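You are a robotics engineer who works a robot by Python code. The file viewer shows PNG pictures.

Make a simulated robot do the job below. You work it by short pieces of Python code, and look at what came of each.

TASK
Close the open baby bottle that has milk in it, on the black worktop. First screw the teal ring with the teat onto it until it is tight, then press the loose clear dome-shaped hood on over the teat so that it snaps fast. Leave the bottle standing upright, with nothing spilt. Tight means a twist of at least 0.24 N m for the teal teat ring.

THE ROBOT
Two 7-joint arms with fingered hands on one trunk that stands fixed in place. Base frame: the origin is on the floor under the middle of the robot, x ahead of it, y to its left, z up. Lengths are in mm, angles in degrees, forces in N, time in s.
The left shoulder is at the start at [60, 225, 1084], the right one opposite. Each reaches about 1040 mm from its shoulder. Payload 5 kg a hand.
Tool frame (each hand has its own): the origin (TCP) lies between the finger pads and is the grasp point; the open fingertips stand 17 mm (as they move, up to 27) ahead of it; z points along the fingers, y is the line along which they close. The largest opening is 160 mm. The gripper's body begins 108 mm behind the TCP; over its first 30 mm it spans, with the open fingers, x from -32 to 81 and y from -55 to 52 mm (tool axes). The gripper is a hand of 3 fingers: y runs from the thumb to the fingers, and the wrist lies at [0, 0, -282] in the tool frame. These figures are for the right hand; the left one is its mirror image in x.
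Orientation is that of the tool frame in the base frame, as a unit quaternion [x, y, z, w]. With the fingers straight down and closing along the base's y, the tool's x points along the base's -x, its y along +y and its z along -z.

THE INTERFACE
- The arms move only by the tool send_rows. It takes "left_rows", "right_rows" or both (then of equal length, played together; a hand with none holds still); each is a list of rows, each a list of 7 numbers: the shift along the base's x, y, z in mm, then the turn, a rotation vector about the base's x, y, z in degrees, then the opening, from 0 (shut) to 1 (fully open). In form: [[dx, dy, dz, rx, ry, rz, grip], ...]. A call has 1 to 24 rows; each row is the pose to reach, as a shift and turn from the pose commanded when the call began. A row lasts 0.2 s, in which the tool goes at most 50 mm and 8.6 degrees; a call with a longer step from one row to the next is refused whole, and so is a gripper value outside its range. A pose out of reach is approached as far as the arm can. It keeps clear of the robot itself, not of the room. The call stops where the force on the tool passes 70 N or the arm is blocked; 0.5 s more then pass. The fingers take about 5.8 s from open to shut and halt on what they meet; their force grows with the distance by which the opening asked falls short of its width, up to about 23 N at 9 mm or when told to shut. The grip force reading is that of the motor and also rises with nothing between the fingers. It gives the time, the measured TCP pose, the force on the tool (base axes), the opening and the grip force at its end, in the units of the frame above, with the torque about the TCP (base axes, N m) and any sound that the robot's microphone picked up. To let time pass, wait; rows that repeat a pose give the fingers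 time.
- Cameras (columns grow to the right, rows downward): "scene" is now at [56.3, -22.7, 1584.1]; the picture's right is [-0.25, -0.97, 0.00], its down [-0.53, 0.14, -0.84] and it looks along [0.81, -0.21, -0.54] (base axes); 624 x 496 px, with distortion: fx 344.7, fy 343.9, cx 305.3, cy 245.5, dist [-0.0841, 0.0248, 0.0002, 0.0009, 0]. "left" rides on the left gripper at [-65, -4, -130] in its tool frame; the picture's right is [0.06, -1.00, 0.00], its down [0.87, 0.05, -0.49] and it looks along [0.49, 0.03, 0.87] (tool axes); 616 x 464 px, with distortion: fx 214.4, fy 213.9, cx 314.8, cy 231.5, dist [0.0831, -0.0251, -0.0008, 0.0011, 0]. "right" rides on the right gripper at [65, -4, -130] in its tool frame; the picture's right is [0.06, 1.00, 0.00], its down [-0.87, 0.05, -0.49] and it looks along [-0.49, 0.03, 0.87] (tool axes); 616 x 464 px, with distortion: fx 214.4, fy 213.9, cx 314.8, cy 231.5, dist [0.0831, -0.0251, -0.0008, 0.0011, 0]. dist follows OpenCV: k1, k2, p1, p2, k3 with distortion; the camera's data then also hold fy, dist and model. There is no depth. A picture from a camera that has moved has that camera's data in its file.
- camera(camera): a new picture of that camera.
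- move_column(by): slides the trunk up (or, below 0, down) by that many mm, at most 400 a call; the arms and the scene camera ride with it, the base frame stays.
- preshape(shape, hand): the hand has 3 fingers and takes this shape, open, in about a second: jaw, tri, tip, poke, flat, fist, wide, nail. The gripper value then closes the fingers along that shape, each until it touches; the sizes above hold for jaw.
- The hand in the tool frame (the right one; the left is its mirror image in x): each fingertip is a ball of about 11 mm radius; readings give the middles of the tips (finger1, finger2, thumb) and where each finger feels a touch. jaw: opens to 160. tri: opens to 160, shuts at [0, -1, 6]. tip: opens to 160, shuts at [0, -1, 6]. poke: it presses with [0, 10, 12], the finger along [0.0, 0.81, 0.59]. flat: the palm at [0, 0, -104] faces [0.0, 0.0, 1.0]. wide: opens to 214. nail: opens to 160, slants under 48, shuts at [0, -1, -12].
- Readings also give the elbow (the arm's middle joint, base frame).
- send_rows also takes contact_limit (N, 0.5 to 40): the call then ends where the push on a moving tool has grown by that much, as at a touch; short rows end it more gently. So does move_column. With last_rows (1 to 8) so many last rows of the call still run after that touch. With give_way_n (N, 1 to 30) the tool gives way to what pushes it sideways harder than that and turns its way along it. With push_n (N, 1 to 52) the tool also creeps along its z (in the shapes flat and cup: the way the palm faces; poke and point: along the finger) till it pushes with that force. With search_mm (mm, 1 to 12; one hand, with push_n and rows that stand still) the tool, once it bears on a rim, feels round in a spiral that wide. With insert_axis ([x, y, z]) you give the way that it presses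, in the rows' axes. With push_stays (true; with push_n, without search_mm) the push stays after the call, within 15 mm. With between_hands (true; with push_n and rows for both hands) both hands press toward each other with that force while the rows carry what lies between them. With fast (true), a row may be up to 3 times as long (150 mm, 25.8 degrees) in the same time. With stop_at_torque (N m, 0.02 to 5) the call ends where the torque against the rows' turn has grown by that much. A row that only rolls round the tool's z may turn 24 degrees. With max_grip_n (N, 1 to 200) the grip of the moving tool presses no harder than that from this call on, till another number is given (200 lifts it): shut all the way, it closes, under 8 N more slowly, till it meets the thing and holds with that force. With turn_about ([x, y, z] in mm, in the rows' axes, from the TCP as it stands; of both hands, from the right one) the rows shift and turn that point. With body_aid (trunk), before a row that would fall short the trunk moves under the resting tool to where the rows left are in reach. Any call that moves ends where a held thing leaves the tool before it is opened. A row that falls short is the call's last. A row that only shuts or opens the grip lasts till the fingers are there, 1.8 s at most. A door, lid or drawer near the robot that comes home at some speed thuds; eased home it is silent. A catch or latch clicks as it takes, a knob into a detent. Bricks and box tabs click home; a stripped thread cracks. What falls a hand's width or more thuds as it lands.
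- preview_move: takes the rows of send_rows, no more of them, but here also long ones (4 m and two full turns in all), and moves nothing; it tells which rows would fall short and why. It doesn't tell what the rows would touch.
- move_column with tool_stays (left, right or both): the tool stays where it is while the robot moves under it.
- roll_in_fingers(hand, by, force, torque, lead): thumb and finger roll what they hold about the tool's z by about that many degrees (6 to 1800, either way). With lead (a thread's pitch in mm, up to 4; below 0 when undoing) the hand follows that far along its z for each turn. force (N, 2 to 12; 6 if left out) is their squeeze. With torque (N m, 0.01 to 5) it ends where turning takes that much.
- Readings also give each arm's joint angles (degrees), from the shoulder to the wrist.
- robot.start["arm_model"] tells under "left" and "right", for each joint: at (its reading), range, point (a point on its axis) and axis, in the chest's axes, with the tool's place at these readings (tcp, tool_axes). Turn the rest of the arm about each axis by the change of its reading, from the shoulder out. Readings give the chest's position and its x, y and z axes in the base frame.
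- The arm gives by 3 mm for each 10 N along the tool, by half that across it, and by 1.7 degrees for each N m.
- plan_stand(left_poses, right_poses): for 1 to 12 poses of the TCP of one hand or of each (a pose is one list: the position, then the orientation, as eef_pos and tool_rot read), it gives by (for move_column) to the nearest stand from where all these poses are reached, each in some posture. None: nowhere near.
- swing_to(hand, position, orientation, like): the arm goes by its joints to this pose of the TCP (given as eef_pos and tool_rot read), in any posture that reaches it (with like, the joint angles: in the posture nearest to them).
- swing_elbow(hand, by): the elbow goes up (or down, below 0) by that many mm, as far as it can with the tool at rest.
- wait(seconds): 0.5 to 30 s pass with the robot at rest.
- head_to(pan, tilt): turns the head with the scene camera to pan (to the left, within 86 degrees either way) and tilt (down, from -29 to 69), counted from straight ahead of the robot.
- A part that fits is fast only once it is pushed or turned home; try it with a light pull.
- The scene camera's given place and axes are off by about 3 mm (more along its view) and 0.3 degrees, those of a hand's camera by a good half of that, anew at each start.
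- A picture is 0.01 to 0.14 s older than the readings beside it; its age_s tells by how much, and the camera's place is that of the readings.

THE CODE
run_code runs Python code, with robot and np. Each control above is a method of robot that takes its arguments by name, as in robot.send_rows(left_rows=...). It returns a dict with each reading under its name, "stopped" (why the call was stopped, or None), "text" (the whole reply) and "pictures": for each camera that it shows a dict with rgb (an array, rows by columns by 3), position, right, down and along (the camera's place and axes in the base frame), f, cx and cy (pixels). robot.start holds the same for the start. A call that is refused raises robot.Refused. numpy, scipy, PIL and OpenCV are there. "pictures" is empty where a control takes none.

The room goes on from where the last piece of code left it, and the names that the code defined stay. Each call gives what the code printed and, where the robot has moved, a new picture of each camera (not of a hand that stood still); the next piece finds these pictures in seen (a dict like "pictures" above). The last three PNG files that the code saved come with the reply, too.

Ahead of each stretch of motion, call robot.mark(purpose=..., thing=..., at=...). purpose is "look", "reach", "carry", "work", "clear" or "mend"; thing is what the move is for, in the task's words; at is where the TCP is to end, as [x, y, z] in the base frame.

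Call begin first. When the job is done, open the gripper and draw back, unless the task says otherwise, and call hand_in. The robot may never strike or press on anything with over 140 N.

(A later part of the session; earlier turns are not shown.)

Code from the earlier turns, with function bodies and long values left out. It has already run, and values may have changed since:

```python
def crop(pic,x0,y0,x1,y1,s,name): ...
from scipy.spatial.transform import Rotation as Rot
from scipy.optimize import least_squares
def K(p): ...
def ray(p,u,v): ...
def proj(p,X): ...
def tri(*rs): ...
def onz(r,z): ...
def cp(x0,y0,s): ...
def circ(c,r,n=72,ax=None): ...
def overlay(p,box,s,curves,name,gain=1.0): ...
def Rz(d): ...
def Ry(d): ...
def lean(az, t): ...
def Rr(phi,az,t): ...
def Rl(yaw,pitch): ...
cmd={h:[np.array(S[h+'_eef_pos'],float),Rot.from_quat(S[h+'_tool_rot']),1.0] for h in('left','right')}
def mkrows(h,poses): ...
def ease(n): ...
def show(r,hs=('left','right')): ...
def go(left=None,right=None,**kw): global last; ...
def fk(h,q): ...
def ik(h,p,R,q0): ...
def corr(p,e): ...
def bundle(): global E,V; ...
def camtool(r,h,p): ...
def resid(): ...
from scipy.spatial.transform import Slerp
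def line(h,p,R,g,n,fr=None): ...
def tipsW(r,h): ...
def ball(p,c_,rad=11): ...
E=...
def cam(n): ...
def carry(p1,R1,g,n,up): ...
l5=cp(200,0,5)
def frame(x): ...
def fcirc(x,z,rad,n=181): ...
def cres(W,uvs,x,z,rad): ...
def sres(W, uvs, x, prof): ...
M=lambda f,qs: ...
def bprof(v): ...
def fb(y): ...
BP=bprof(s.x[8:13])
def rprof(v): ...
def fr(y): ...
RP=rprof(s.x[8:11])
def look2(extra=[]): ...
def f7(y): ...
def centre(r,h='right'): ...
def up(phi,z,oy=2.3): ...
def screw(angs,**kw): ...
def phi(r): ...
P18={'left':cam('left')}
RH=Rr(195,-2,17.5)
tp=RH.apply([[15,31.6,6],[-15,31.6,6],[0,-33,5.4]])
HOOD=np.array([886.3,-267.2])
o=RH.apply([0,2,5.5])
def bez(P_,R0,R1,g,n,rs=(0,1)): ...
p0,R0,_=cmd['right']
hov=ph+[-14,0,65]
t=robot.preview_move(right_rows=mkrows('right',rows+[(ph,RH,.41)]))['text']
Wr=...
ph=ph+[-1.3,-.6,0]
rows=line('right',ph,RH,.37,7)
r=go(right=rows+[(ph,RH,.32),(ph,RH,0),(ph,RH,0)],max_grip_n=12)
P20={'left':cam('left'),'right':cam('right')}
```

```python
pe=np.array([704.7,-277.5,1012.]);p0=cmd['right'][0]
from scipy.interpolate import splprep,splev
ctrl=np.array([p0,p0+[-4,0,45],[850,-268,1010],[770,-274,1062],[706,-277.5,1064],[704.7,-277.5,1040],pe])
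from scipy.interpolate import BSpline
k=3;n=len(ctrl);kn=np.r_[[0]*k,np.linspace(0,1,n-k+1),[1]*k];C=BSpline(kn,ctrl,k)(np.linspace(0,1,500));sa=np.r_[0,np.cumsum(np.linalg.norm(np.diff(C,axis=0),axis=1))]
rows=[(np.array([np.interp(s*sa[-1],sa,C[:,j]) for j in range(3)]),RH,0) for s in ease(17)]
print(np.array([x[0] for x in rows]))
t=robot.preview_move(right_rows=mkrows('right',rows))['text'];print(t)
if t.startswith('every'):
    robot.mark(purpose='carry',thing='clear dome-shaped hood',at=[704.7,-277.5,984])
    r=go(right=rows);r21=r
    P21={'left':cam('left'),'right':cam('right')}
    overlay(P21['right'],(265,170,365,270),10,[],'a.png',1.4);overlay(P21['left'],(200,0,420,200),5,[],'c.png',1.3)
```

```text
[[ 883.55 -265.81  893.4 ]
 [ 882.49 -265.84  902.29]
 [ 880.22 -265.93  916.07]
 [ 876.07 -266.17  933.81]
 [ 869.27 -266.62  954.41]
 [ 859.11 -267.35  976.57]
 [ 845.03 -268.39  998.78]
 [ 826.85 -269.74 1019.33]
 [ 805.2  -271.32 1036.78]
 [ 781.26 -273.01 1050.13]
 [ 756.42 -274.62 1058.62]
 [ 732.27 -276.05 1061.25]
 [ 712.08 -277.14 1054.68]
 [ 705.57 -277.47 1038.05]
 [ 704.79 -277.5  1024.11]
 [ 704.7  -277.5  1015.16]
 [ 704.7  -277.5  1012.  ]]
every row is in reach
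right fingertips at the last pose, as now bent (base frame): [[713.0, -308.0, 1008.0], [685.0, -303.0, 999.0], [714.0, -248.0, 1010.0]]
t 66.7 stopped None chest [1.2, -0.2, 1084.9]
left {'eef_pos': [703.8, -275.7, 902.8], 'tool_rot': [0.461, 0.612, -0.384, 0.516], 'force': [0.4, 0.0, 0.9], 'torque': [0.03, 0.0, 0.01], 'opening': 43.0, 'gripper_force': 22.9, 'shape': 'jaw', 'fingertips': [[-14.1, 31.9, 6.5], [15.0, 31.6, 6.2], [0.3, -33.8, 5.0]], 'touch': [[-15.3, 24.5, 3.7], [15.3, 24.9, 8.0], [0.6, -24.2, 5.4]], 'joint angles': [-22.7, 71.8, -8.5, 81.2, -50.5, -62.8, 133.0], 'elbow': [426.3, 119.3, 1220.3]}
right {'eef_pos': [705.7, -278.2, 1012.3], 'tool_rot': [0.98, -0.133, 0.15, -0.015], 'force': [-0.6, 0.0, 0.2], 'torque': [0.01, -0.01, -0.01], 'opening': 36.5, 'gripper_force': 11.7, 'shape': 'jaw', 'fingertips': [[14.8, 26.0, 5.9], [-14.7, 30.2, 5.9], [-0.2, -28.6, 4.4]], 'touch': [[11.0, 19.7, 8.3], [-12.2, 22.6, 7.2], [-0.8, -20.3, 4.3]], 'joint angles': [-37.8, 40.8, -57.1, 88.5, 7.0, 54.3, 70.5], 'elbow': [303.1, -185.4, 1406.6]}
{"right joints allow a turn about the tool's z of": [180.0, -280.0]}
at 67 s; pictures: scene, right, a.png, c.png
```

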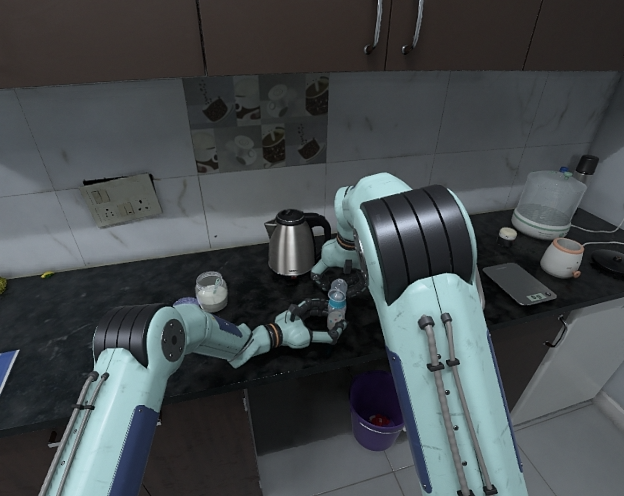

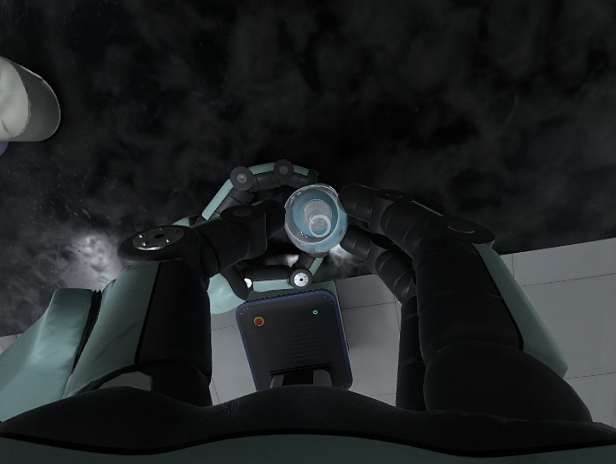

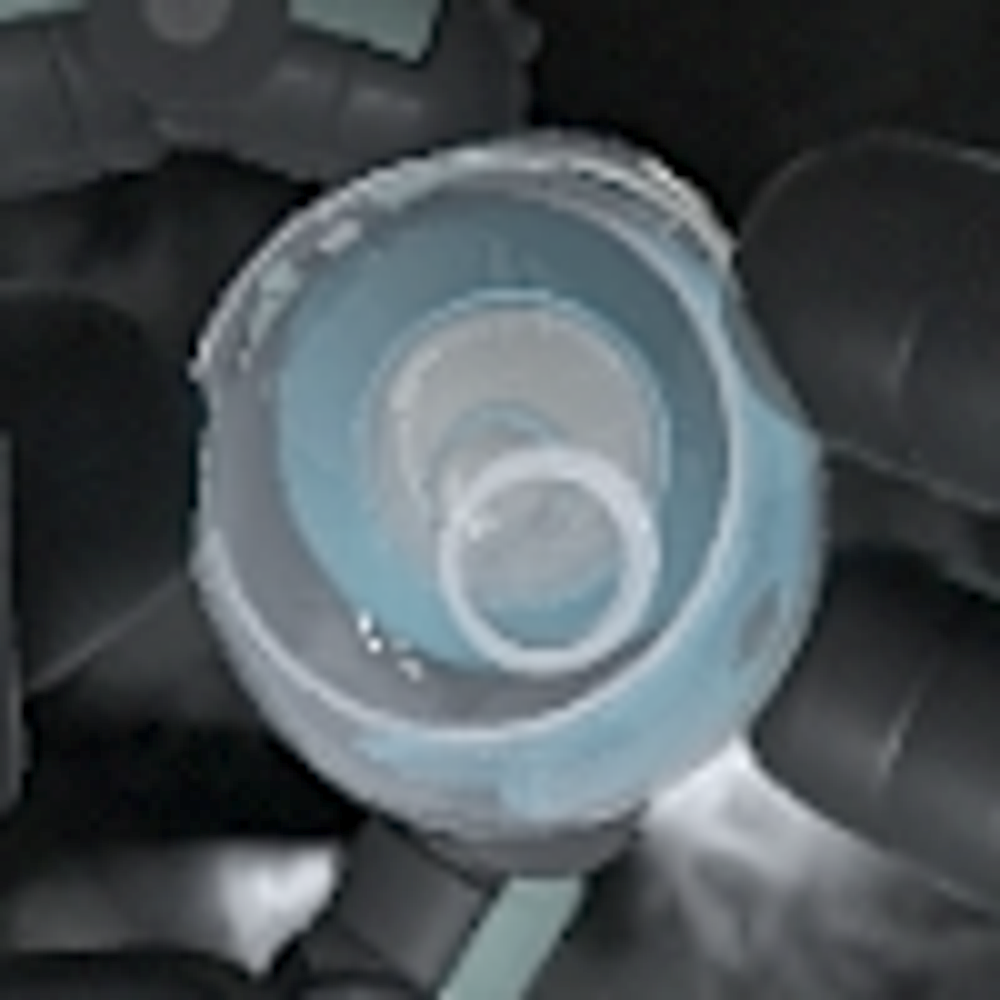

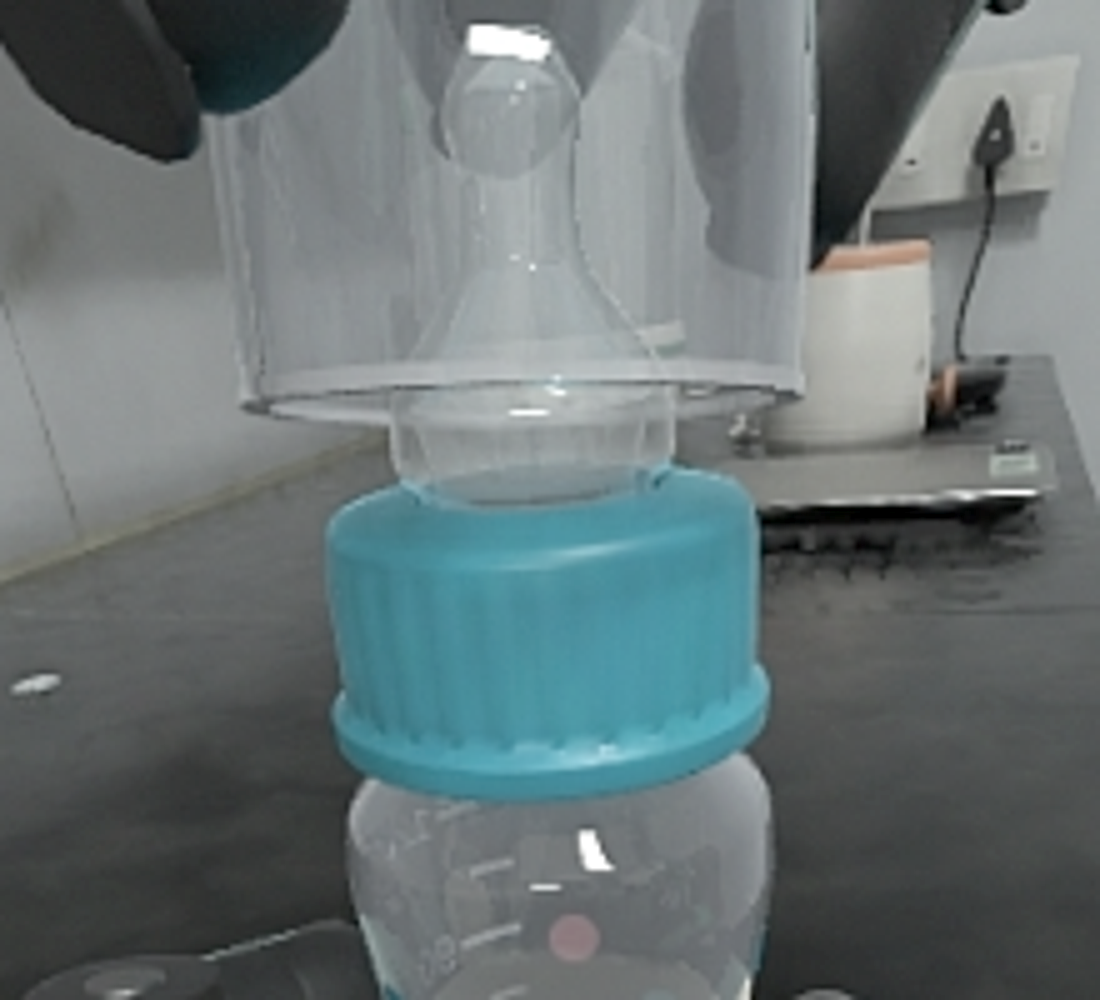

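```python
Wr=corr(P21['right'],E['right']);Wl=corr(P21['left'],E['left']);Wr20=corr(P20['right'],E['right'])
c21=cp(265,170,10);c20=cp(230,150,6)
rim21=M(c21,[(220,520),(255,620),(330,700),(450,738),(560,718),(650,655),(715,560),(737,450),(715,330),(650,235),(560,180)])
top21=M(c21,[(450,560),(480,485),(552,459),(620,488),(648,560),(620,635),(548,663),(478,634)])
rim20=M(c20,[(352,390),(372,470),(430,535),(510,555),(600,530),(660,465),(679,385),(600,228),(515,205),(430,235),(372,305)])
top20=M(c20,[(433,465),(452,420),(496,402),(540,420),(556,463),(538,508),(494,526),(450,509)])
rim21l=M(l5,[(243,406),(330,393),(450,385),(560,382),(680,383),(760,388),(802,394),(340,424),(720,417)])
sr=M(l5,[(327,545),(333,620),(340,680),(332,720),(352,765),(420,792),(510,800),(610,792),(700,765),(755,735),(771,695),(757,600),(757,520),(720,476),(360,497)])
sb=M(l5,[(350,830),(350,880),(362,940),(772,810),(774,860),(768,940)])
c19=cp(200,0,3);sb+=M(c19,[(247,670),(253,740),(263,790),(290,826),(350,843),(410,828),(440,795),(451,740)])
rtop=M(c21,[(277,420),(290,520),(340,610),(430,662),(300,320)])
teat=M(c21,[(368,430),(410,335),(515,295),(620,335),(665,430)])
def fh(y):
    xh=y[:5];xr=y[5:10];W=dict(Wr);W['position']=Wr['position']+y[10:13];x0=[y[13],y[14],y[15],0,0];rr_,rt_,zt_,rte=y[16:20]
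    o,R=frame(xr);xb=np.r_[o+R.apply([0,0,16.2]),xr[3:]]
    return np.r_[np.array(cres(W,rim21,xh,1,rr_)+cres(W,top21,xh,zt_,rt_)+cres(Wr20,rim20,x0,1,rr_)+cres(Wr20,top20,x0,zt_,rt_))/.4,np.array(cres(Wl,rim21l,xh,0,25))/.7,
      np.array(sres(Wl,sr,xr,RP))/.3,np.array(sres(Wl,sb,xb,BP))/.4,np.array(cres(W,rtop,xr,18.5,20.9))/.5,np.array(cres(W,teat,xr,21,rte))/.5,y[10:13]/2,(y[15]-860)/2,(zt_-48.5)/1,(rr_-24)/.5]
s=least_squares(fh,np.r_[705,-276,981,7,0,704.7,-279.5,950,0,0,0,0,0,884,-268,860,24,6.5,49,13]);print(s.x,np.sqrt(np.mean(s.fun**2)))
XH=s.x[:5];XRg=s.x[5:10];HM=s.x[16:20];dW=s.x[10:13];W=dict(Wr);W['position']=Wr['position']+dW
cs=[fcirc(XH,1,HM[0],90),fcirc(XH,HM[2],HM[1],40),fcirc(XRg,18.5,20.9,90)]
overlay(W,(265,170,365,270),10,cs,'a.png',1.4);overlay(Wl,(200,0,420,200),5,[fcirc(XH,0,25,90),fcirc(XRg,18.5,20.9,90),fcirc(XRg,0,22.4,90)],'c.png',1.3)
```

```text
[ 704.34 -276.54  977.22    8.71   -0.48  704.13 -279.44  949.89    0.43   -0.35   -0.23   -0.87   -0.5   885.64 -268.76  862.28   22.66    5.98
   51.84   12.78] 1.4203204521929076
at 67 s; pictures: a.png, c.png
```

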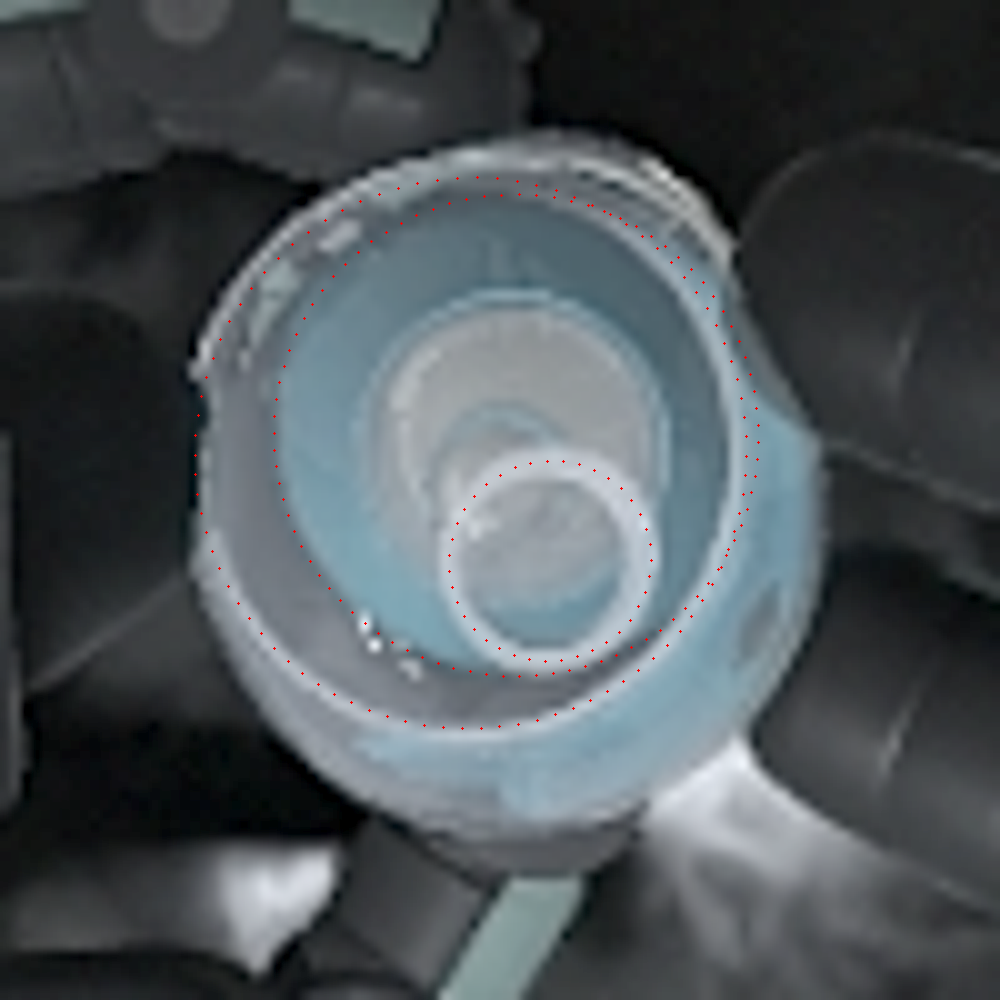

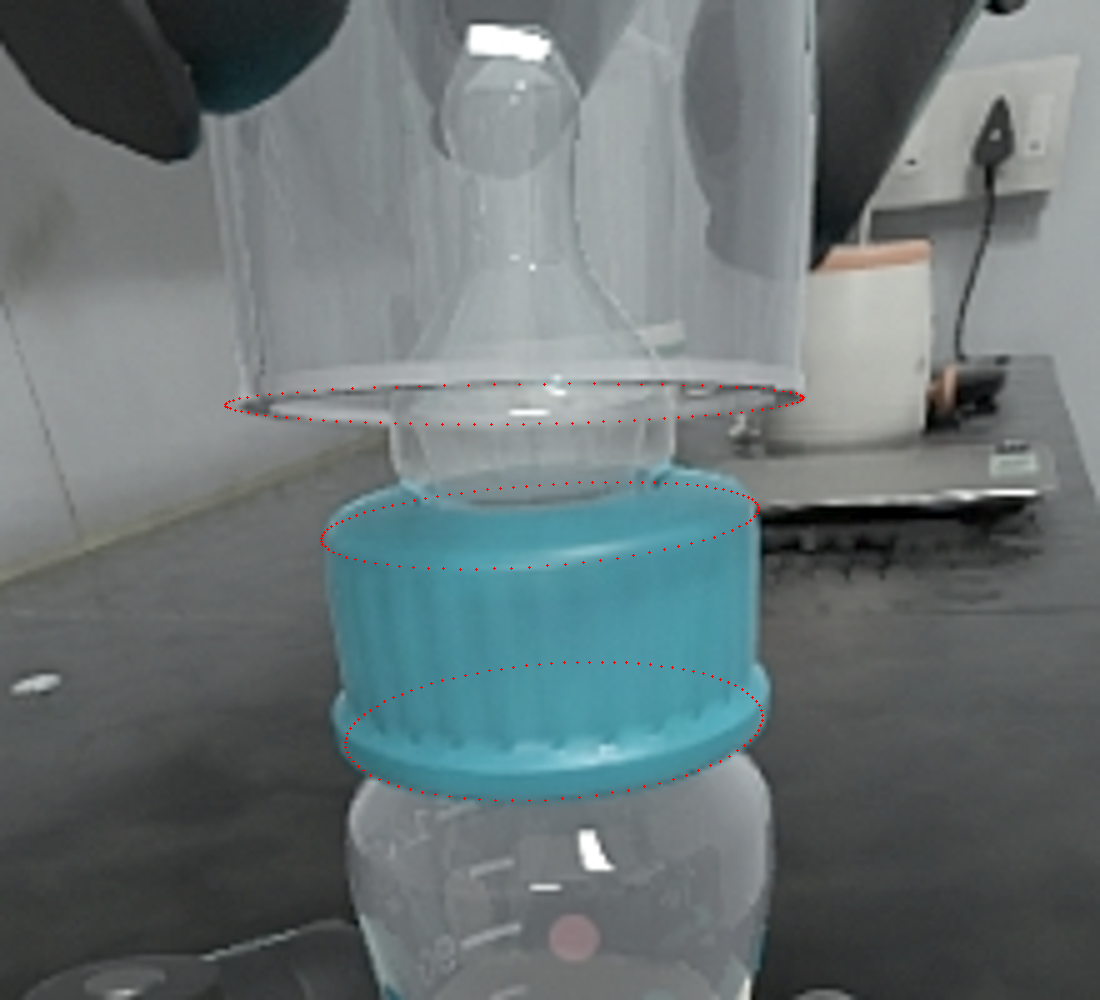

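```python
p0,R0,_=cmd['right'];oh,Rh=frame(XH);org,Rg_=frame(XRg)
dRot=(Rg_*Rh.inv()).as_rotvec();arm=oh-np.array(r21['right_eef_pos']);c0=p0+arm
sh=np.r_[org[:2]-oh[:2]+[0,.2],-5]
rows=[]
for s_ in ease(6):
    Q=Rot.from_rotvec(dRot*s_);rows.append((c0+sh*s_-Q.apply(arm),Q*R0,0))
pA,RA,_=rows[-1]
rows+=[(pA+[0,0,-2.0*i],RA,0) for i in range(1,12)]
t=robot.preview_move(right_rows=mkrows('right',rows))['text'];print(t,pA)
if t.startswith('every'):
    r=go(right=rows,contact_limit=3);r22=r
    P22={'left':cam('left'),'right':cam('right')}
    overlay(P22['right'],(265,170,365,270),10,[],'a.png',1.4);overlay(P22['left'],(200,0,420,200),5,[],'c.png',1.3)
```

```text
every row is in reach
right fingertips at the last pose, as now bent (base frame): [[714.0, -304.0, 985.0], [685.0, -301.0, 976.0], [713.0, -247.0, 979.0]] [ 704.57 -275.13 1006.87]
t 69.2 stopped stopped in row 10 (right hand): the force on the tool changed by as much as was asked; the commanded pose now lies on the row's line, as far along as the tool got chest [1.1, -0.2, 1084.8]
left {'eef_pos': [703.8, -275.6, 902.8], 'tool_rot': [0.46, 0.613, -0.383, 0.516], 'force': [0.5, 0.0, 0.5], 'torque': [-0.01, 0.05, -0.03], 'opening': 43.0, 'gripper_force': 23.4, 'shape': 'jaw', 'fingertips': [[-14.1, 31.9, 6.5], [15.0, 31.6, 6.2], [0.3, -33.8, 5.0]], 'touch': [[-14.8, 24.3, 4.7], [15.1, 24.3, 7.7], [0.5, -23.7, 5.5]], 'joint angles': [-22.7, 71.8, -8.5, 81.2, -50.5, -62.8, 133.0], 'elbow': [426.3, 119.3, 1220.3]}
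right {'eef_pos': [704.5, -275.9, 1004.6], 'tool_rot': [0.979, -0.121, 0.157, 0.052], 'force': [-0.6, -1.0, 1.1], 'torque': [-0.05, -0.01, 0.02], 'opening': 36.7, 'gripper_force': 11.9, 'shape': 'jaw', 'fingertips': [[14.8, 26.0, 5.9], [-14.7, 30.2, 5.9], [-0.2, -28.6, 4.4]], 'touch': [[8.9, 20.2, 7.4], [-12.3, 22.8, 7.1], [-0.1, -20.3, 5.0]], 'joint angles': [-43.1, 45.1, -61.4, 89.8, 3.9, 51.1, 75.5], 'elbow': [302.9, -151.6, 1398.1]}
{"right joints allow a turn about the tool's z of": [170.0, -290.0], 'stopped in row 10 (right hand)': "the force on the tool changed by as much as was asked; the commanded pose now lies on the row's line, as far along as the tool got"}
at 69 s; pictures: scene, right, a.png, c.png
```

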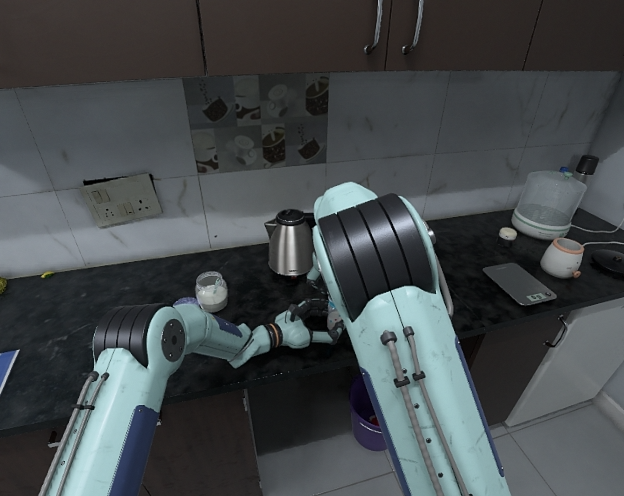

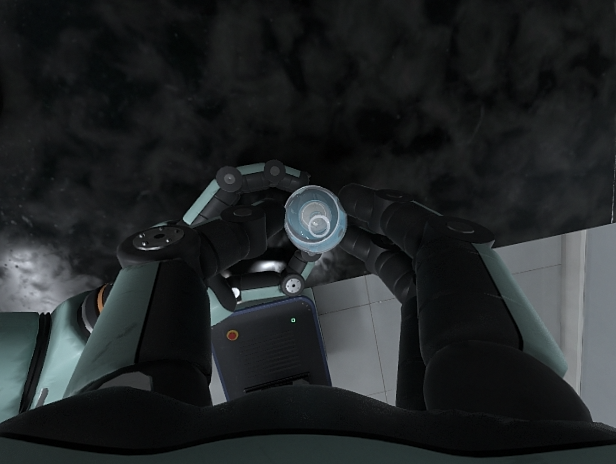

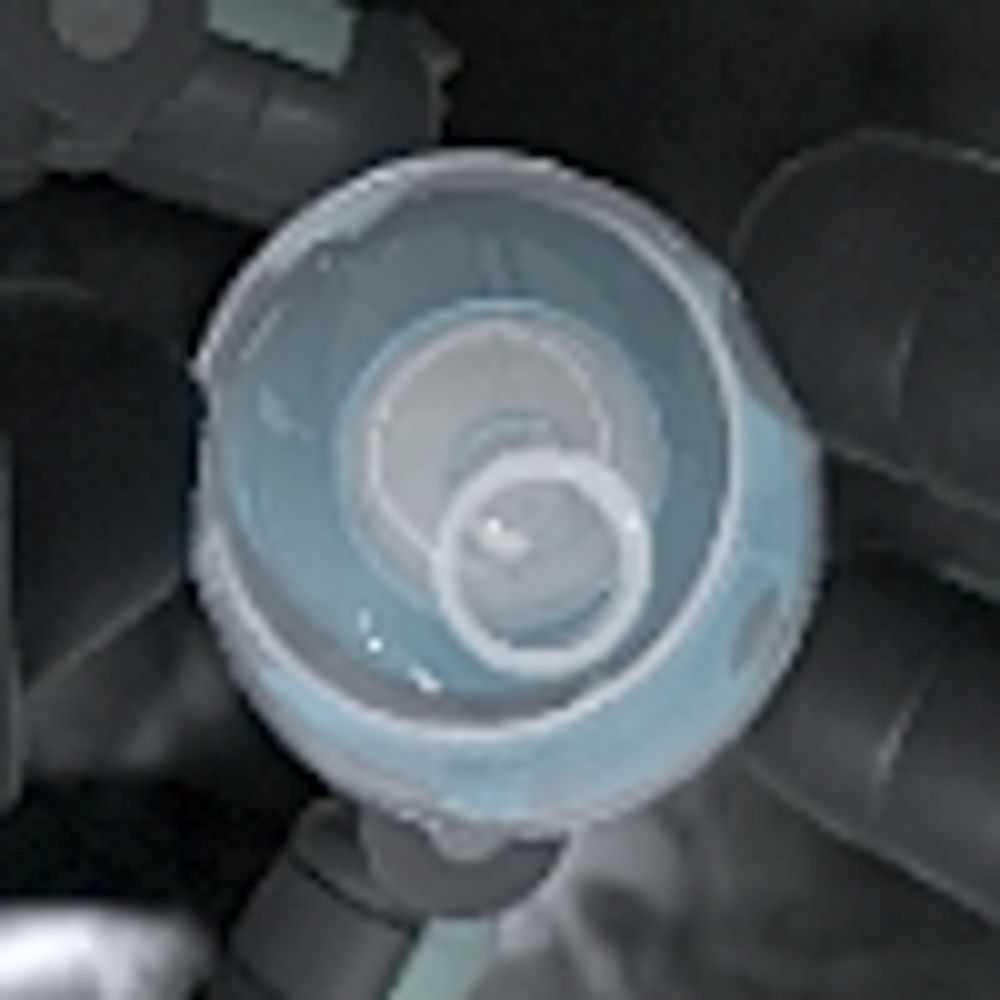

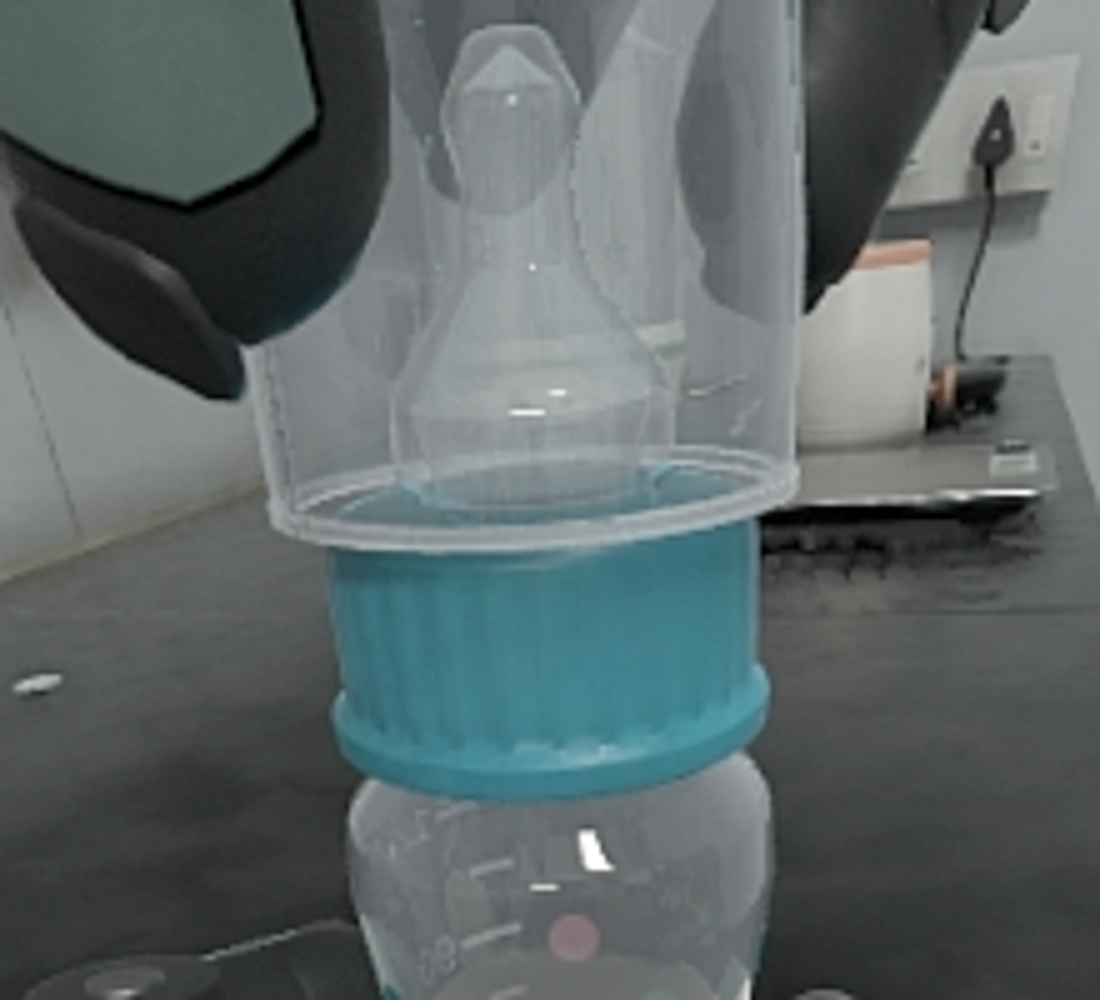

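```python
Wr=corr(P22['right'],E['right']);Wl=corr(P22['left'],E['left'])
rim22=M(c21,[(220,525),(255,620),(330,700),(450,738),(560,720),(650,657),(715,560),(737,450),(715,330),(650,235),(560,180),(470,165),(380,185),(280,255),(225,340)])
top22=M(c21,[(446,562),(476,488),(546,461),(614,490),(641,562),(614,637),(542,666),(472,637)])
teat22=M(c21,[(342,450),(385,345),(495,303),(610,345),(655,450),(380,560)])
rim22l=M(l5,[(274,524),(330,547),(430,555),(540,550),(660,538),(760,514),(797,488)])
def f22(y):
    xh=y[:5];W=dict(Wr);W['position']=Wr['position']+y[5:8]
    return np.r_[np.array(cres(W,rim22,xh,1,y[8])+cres(W,top22,xh,50,y[9]))/.4,np.array(cres(Wl,rim22l,xh,0,y[10]))/.5,np.array(cres(W,teat22,XRg,21,y[11]))/.5,y[5:8]/2,(y[10]-24.5)/.4]
s=least_squares(f22,np.r_[704,-278,970,0,0,0,0,0,23,6,24.5,13]);print(s.x,np.sqrt(np.mean(s.fun**2)),XRg)
```

```text
[ 703.97 -277.72  970.35    0.67   -1.12    0.35   -1.13   -0.57   23.02    6.2    24.39   12.92] 1.3512437361755352 [ 704.13 -279.44  949.89    0.43   -0.35]
at 69 s; pictures: none, as the robot has not moved
```

```python
cmd['right']=[np.array([pA[0],pA[1],1004.4]),RA,0]
pB=cmd['right'][0]+[0,-1.8,0]
r=go(right=[(pB+[0,0,.4],RA,0),(pB,RA,0)]+[(pB+[0,0,-1.5*i],RA,0) for i in range(1,15)],contact_limit=3);r23=r
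def look3():
    Pn={'left':cam('left'),'right':cam('right')}
    overlay(Pn['right'],(265,170,365,270),10,[],'a.png',1.4);overlay(Pn['left'],(200,0,420,200),5,[],'c.png',1.3);return Pn
P23=look3()
```

```text
t 70.7 stopped stopped in row 5 (right hand): the force on the tool changed by as much as was asked; the commanded pose now lies on the row's line, as far along as the tool got chest [1.1, -0.2, 1084.9]
left {'eef_pos': [703.7, -275.8, 902.7], 'tool_rot': [0.46, 0.612, -0.383, 0.517], 'force': [0.1, -0.5, 1.1], 'torque': [0.06, 0.09, 0.0], 'opening': 42.6, 'gripper_force': 23.7, 'shape': 'jaw', 'fingertips': [[-14.1, 31.9, 6.5], [15.0, 31.6, 6.2], [0.3, -33.8, 5.0]], 'touch': [[-14.9, 23.8, 4.6], [15.1, 25.1, 7.4], [0.5, -24.5, 5.8]], 'joint angles': [-22.7, 71.8, -8.6, 81.2, -50.5, -62.8, 133.0], 'elbow': [426.3, 119.3, 1220.3]}
right {'eef_pos': [705.2, -276.6, 1004.6], 'tool_rot': [0.979, -0.122, 0.157, 0.052], 'force': [0.1, 0.9, 1.7], 'torque': [-0.02, 0.02, 0.0], 'opening': 36.7, 'gripper_force': 11.8, 'shape': 'jaw', 'fingertips': [[14.8, 26.0, 5.9], [-14.7, 30.2, 5.9], [-0.2, -28.6, 4.4]], 'touch': [[9.9, 20.9, 7.5], [-11.6, 23.4, 6.9], [0.0, -20.2, 4.6]], 'joint angles': [-43.0, 45.1, -61.3, 89.8, 3.9, 51.0, 75.4], 'elbow': [302.9, -151.6, 1398.1]}
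{"right joints allow a turn about the tool's z of": [170.0, -290.0], 'stopped in row 5 (right hand)': "the force on the tool changed by as much as was asked; the commanded pose now lies on the row's line, as far along as the tool got"}
at 71 s; pictures: scene, a.png, c.png
```

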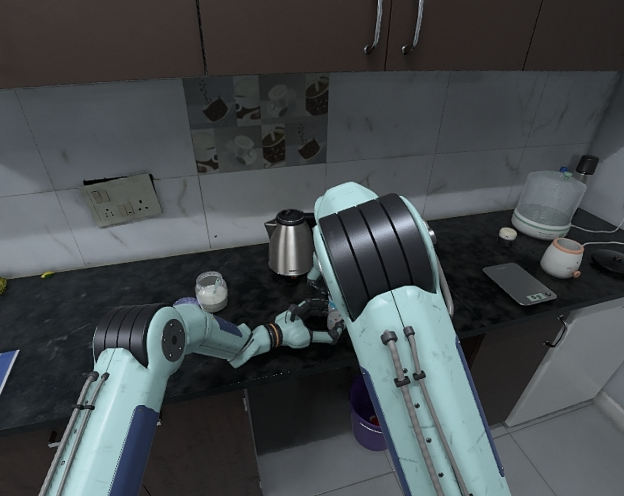

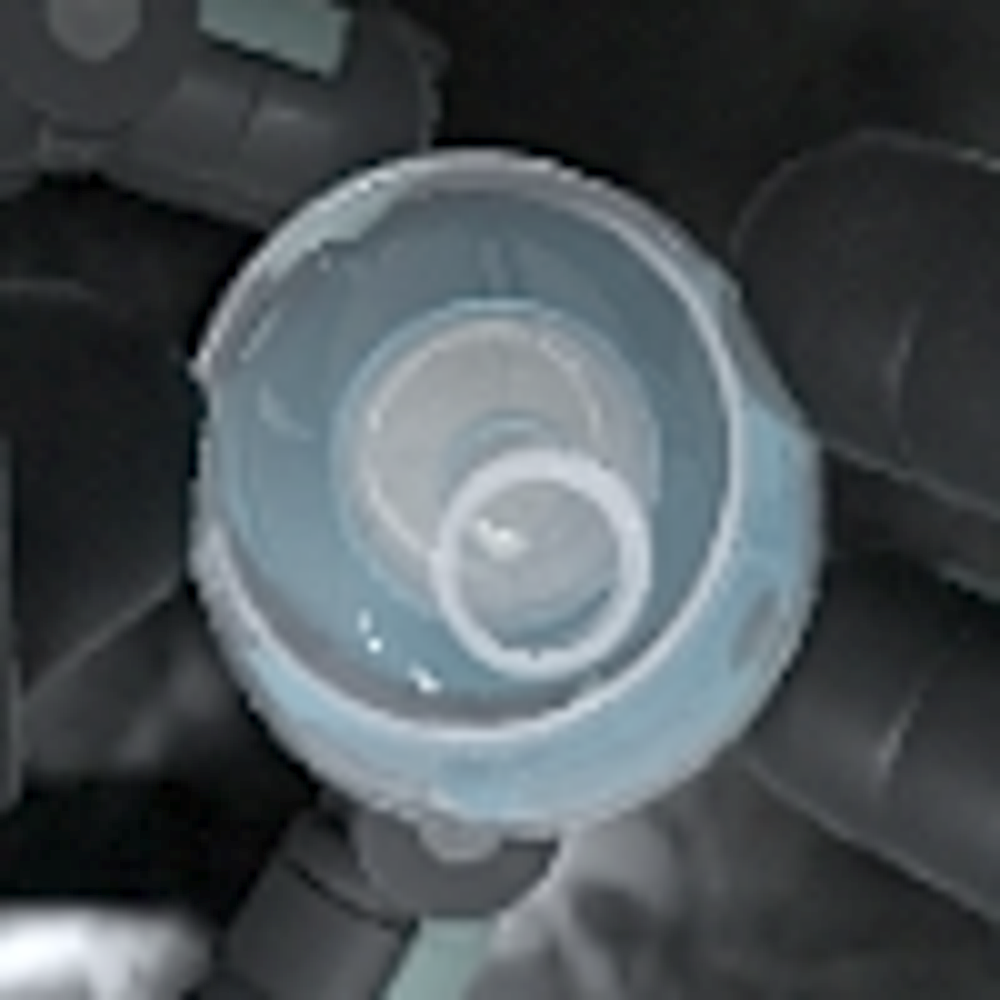

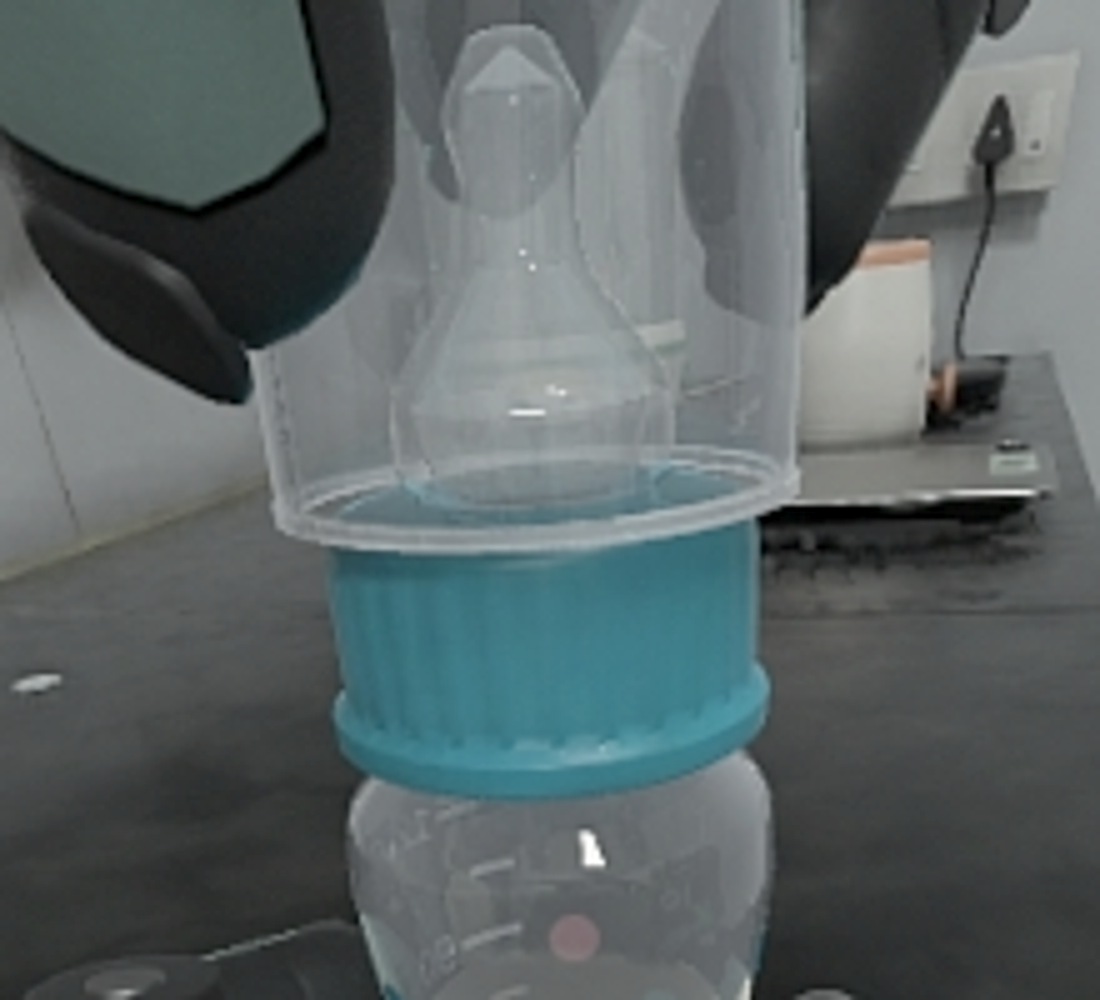

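```python
cmd['right']=[np.array([pB[0],pB[1],1004.2]),RA,0]
pB=cmd['right'][0]+[0.1,-1.5,0]
r=go(right=[(pB+[0,.5,1.0],RA,0),(pB+[0,0,1.0],RA,0),(pB+[0,0,.2],RA,0)]+[(pB+[0,0,-1.5*i+.5],RA,0) for i in range(1,15)],contact_limit=3);r24=r
P24=look3()
```

```text
t 74.4 stopped stopped in row 16 (right hand): the force on the tool changed by as much as was asked; the commanded pose now lies on the row's line, as far along as the tool got chest [1.2, -0.3, 1084.8]
left {'eef_pos': [703.8, -276.1, 902.8], 'tool_rot': [0.46, 0.613, -0.383, 0.516], 'force': [-0.2, -1.3, 0.6], 'torque': [0.06, 0.04, 0.03], 'opening': 42.6, 'gripper_force': 23.2, 'shape': 'jaw', 'fingertips': [[-14.1, 31.9, 6.5], [15.0, 31.6, 6.2], [0.3, -33.8, 5.0]], 'touch': [[-15.4, 22.9, 4.5], [14.8, 25.0, 8.2], [0.1, -23.6, 5.5]], 'joint angles': [-22.7, 71.8, -8.6, 81.2, -50.5, -62.7, 133.0], 'elbow': [426.3, 119.3, 1220.3]}
right {'eef_pos': [704.6, -279.0, 989.2], 'tool_rot': [0.979, -0.122, 0.157, 0.052], 'force': [-0.8, 0.4, 0.0], 'torque': [-0.01, 0.02, -0.01], 'opening': 36.7, 'gripper_force': 11.8, 'shape': 'jaw', 'fingertips': [[14.8, 26.0, 5.9], [-14.7, 30.2, 5.9], [-0.2, -28.6, 4.4]], 'touch': [[9.5, 19.5, 8.8], [-11.3, 23.1, 6.9], [-0.2, -20.4, 4.9]], 'joint angles': [-42.0, 45.8, -60.4, 90.8, 5.2, 48.7, 75.5], 'elbow': [303.5, -147.9, 1394.9]}
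{"right joints allow a turn about the tool's z of": [170.0, -290.0], 'heard': 'snap', 'stopped in row 16 (right hand)': "the force on the tool changed by as much as was asked; the commanded pose now lies on the row's line, as far along as the tool got"}
at 74 s; pictures: scene, right, a.png, c.png
```

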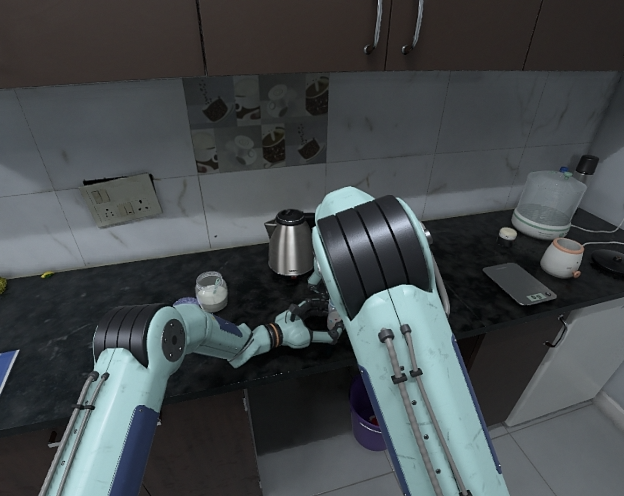

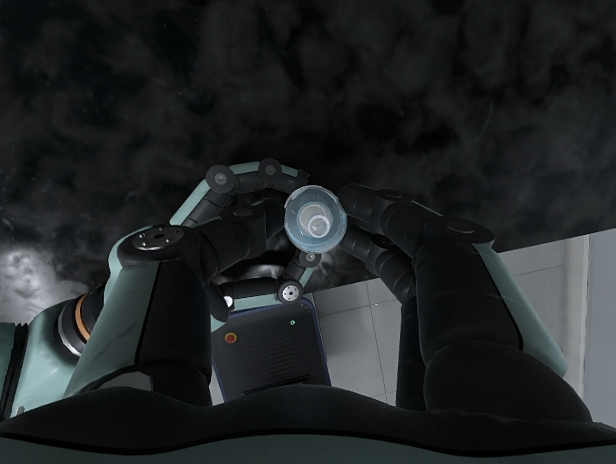

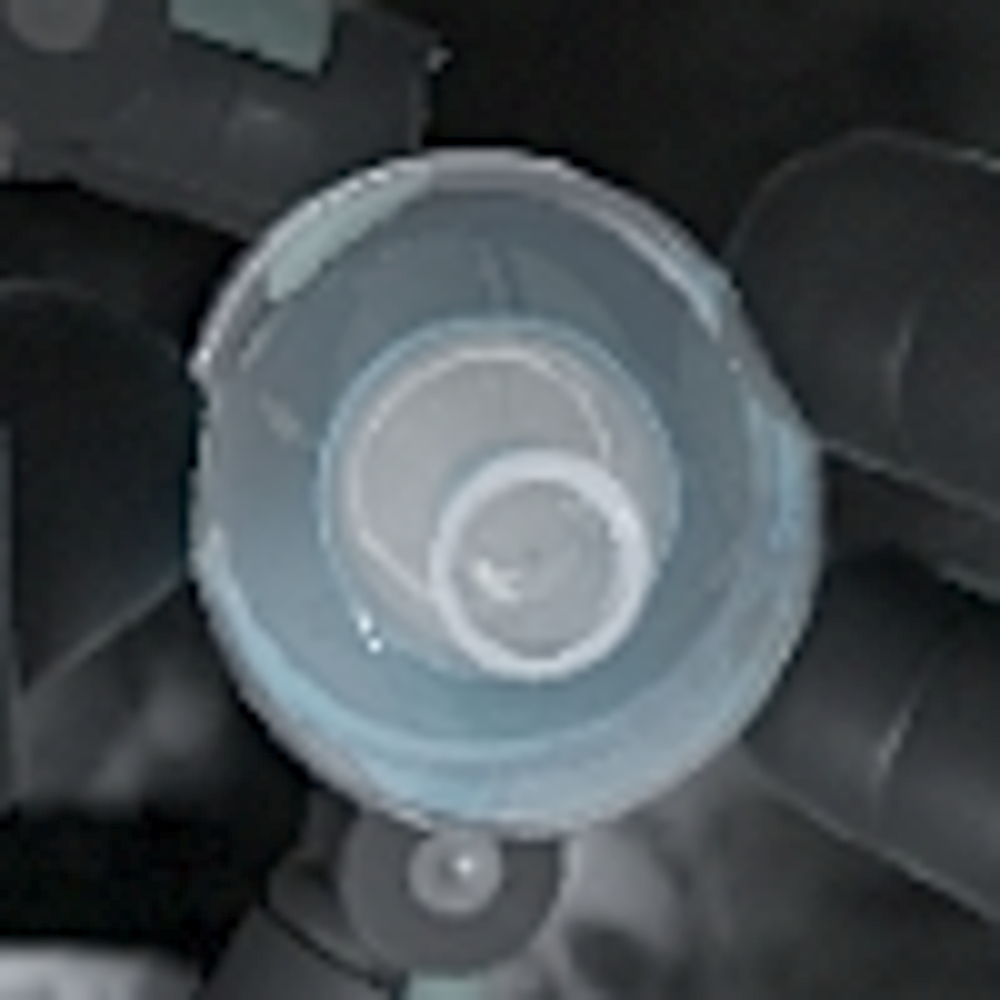

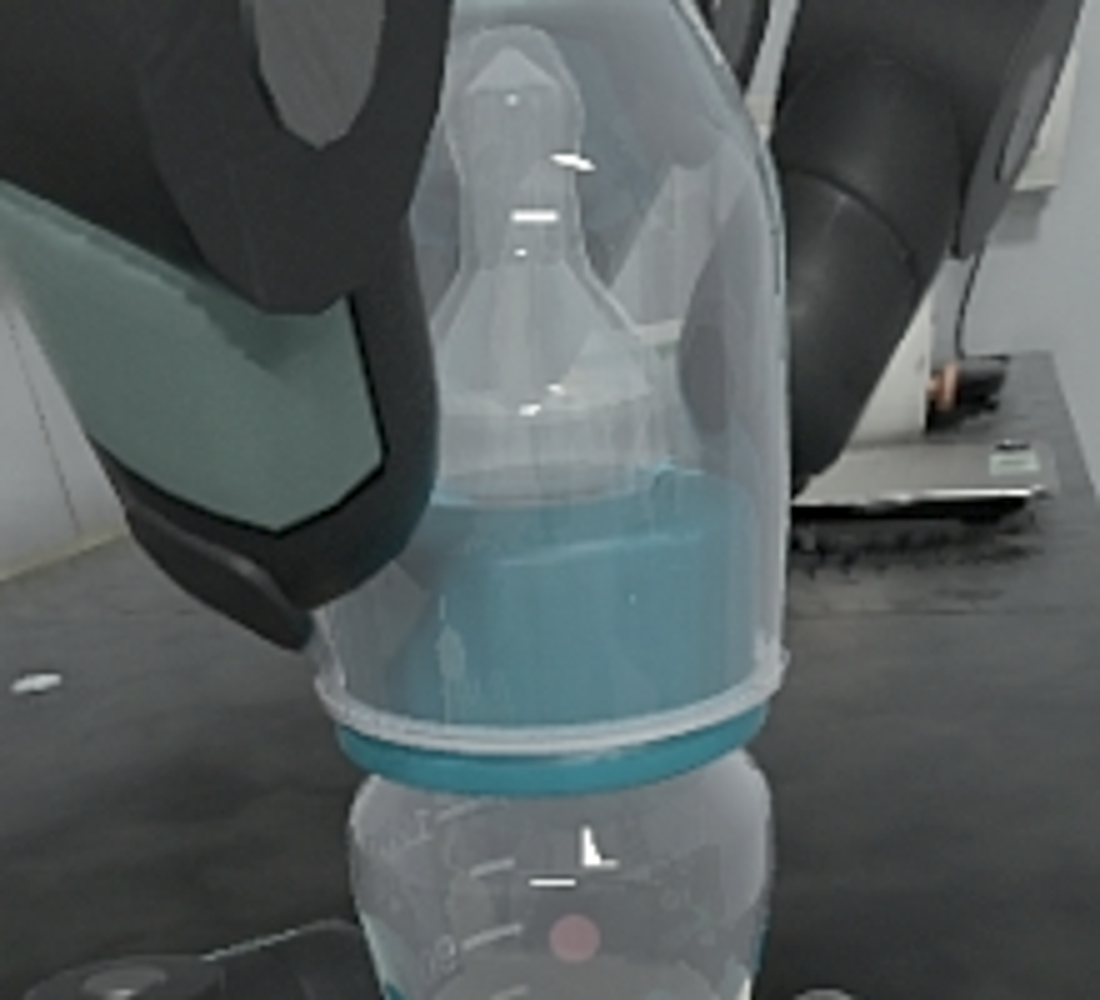

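```python
cmd['right']=[np.array([pB[0],pB[1],989.0]),RA,0];pC=cmd['right'][0].copy()
robot.mark(purpose='work',thing='clear dome-shaped hood',at=(pC-[0,0,1]).tolist())
r=go(right=[(pC-[0,0,z],RA,0) for z in (1,2,3,3,3)]);r25=r
P25=look3()
```

```text
t 75.5 stopped None chest [1.0, -0.1, 1084.9]
left {'eef_pos': [703.8, -276.0, 902.7], 'tool_rot': [0.46, 0.613, -0.383, 0.516], 'force': [0.9, -0.7, 1.3], 'mean force': [0.96, -0.48, 0.34], 'torque': [0.04, 0.09, 0.01], 'opening': 42.6, 'gripper_force': 22.7, 'shape': 'jaw', 'fingertips': [[-14.1, 31.9, 6.5], [15.0, 31.6, 6.2], [0.3, -33.8, 5.0]], 'touch': [[-15.6, 24.6, 4.0], [15.0, 25.1, 7.8], [0.4, -24.3, 5.4]], 'joint angles': [-22.7, 71.8, -8.6, 81.1, -50.6, -62.7, 133.1], 'elbow': [426.3, 119.3, 1220.3]}
right {'eef_pos': [705.0, -278.8, 988.7], 'tool_rot': [0.978, -0.121, 0.159, 0.053], 'force': [-1.0, -0.2, 4.0], 'mean force': [-0.38, 0.12, 4.28], 'torque': [-0.1, 0.0, 0.0], 'opening': 36.7, 'gripper_force': 11.9, 'shape': 'jaw', 'fingertips': [[14.8, 26.0, 5.9], [-14.7, 30.2, 5.9], [-0.2, -28.6, 4.4]], 'touch': [[10.6, 19.9, 9.0], [-11.5, 22.6, 7.2], [-0.8, -19.8, 4.8]], 'joint angles': [-42.0, 45.8, -60.4, 90.8, 5.3, 48.5, 75.5], 'elbow': [306.2, -150.7, 1395.9]}
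{"right joints allow a turn about the tool's z of": [170.0, -290.0]}
at 76 s; pictures: scene, a.png, c.png
```

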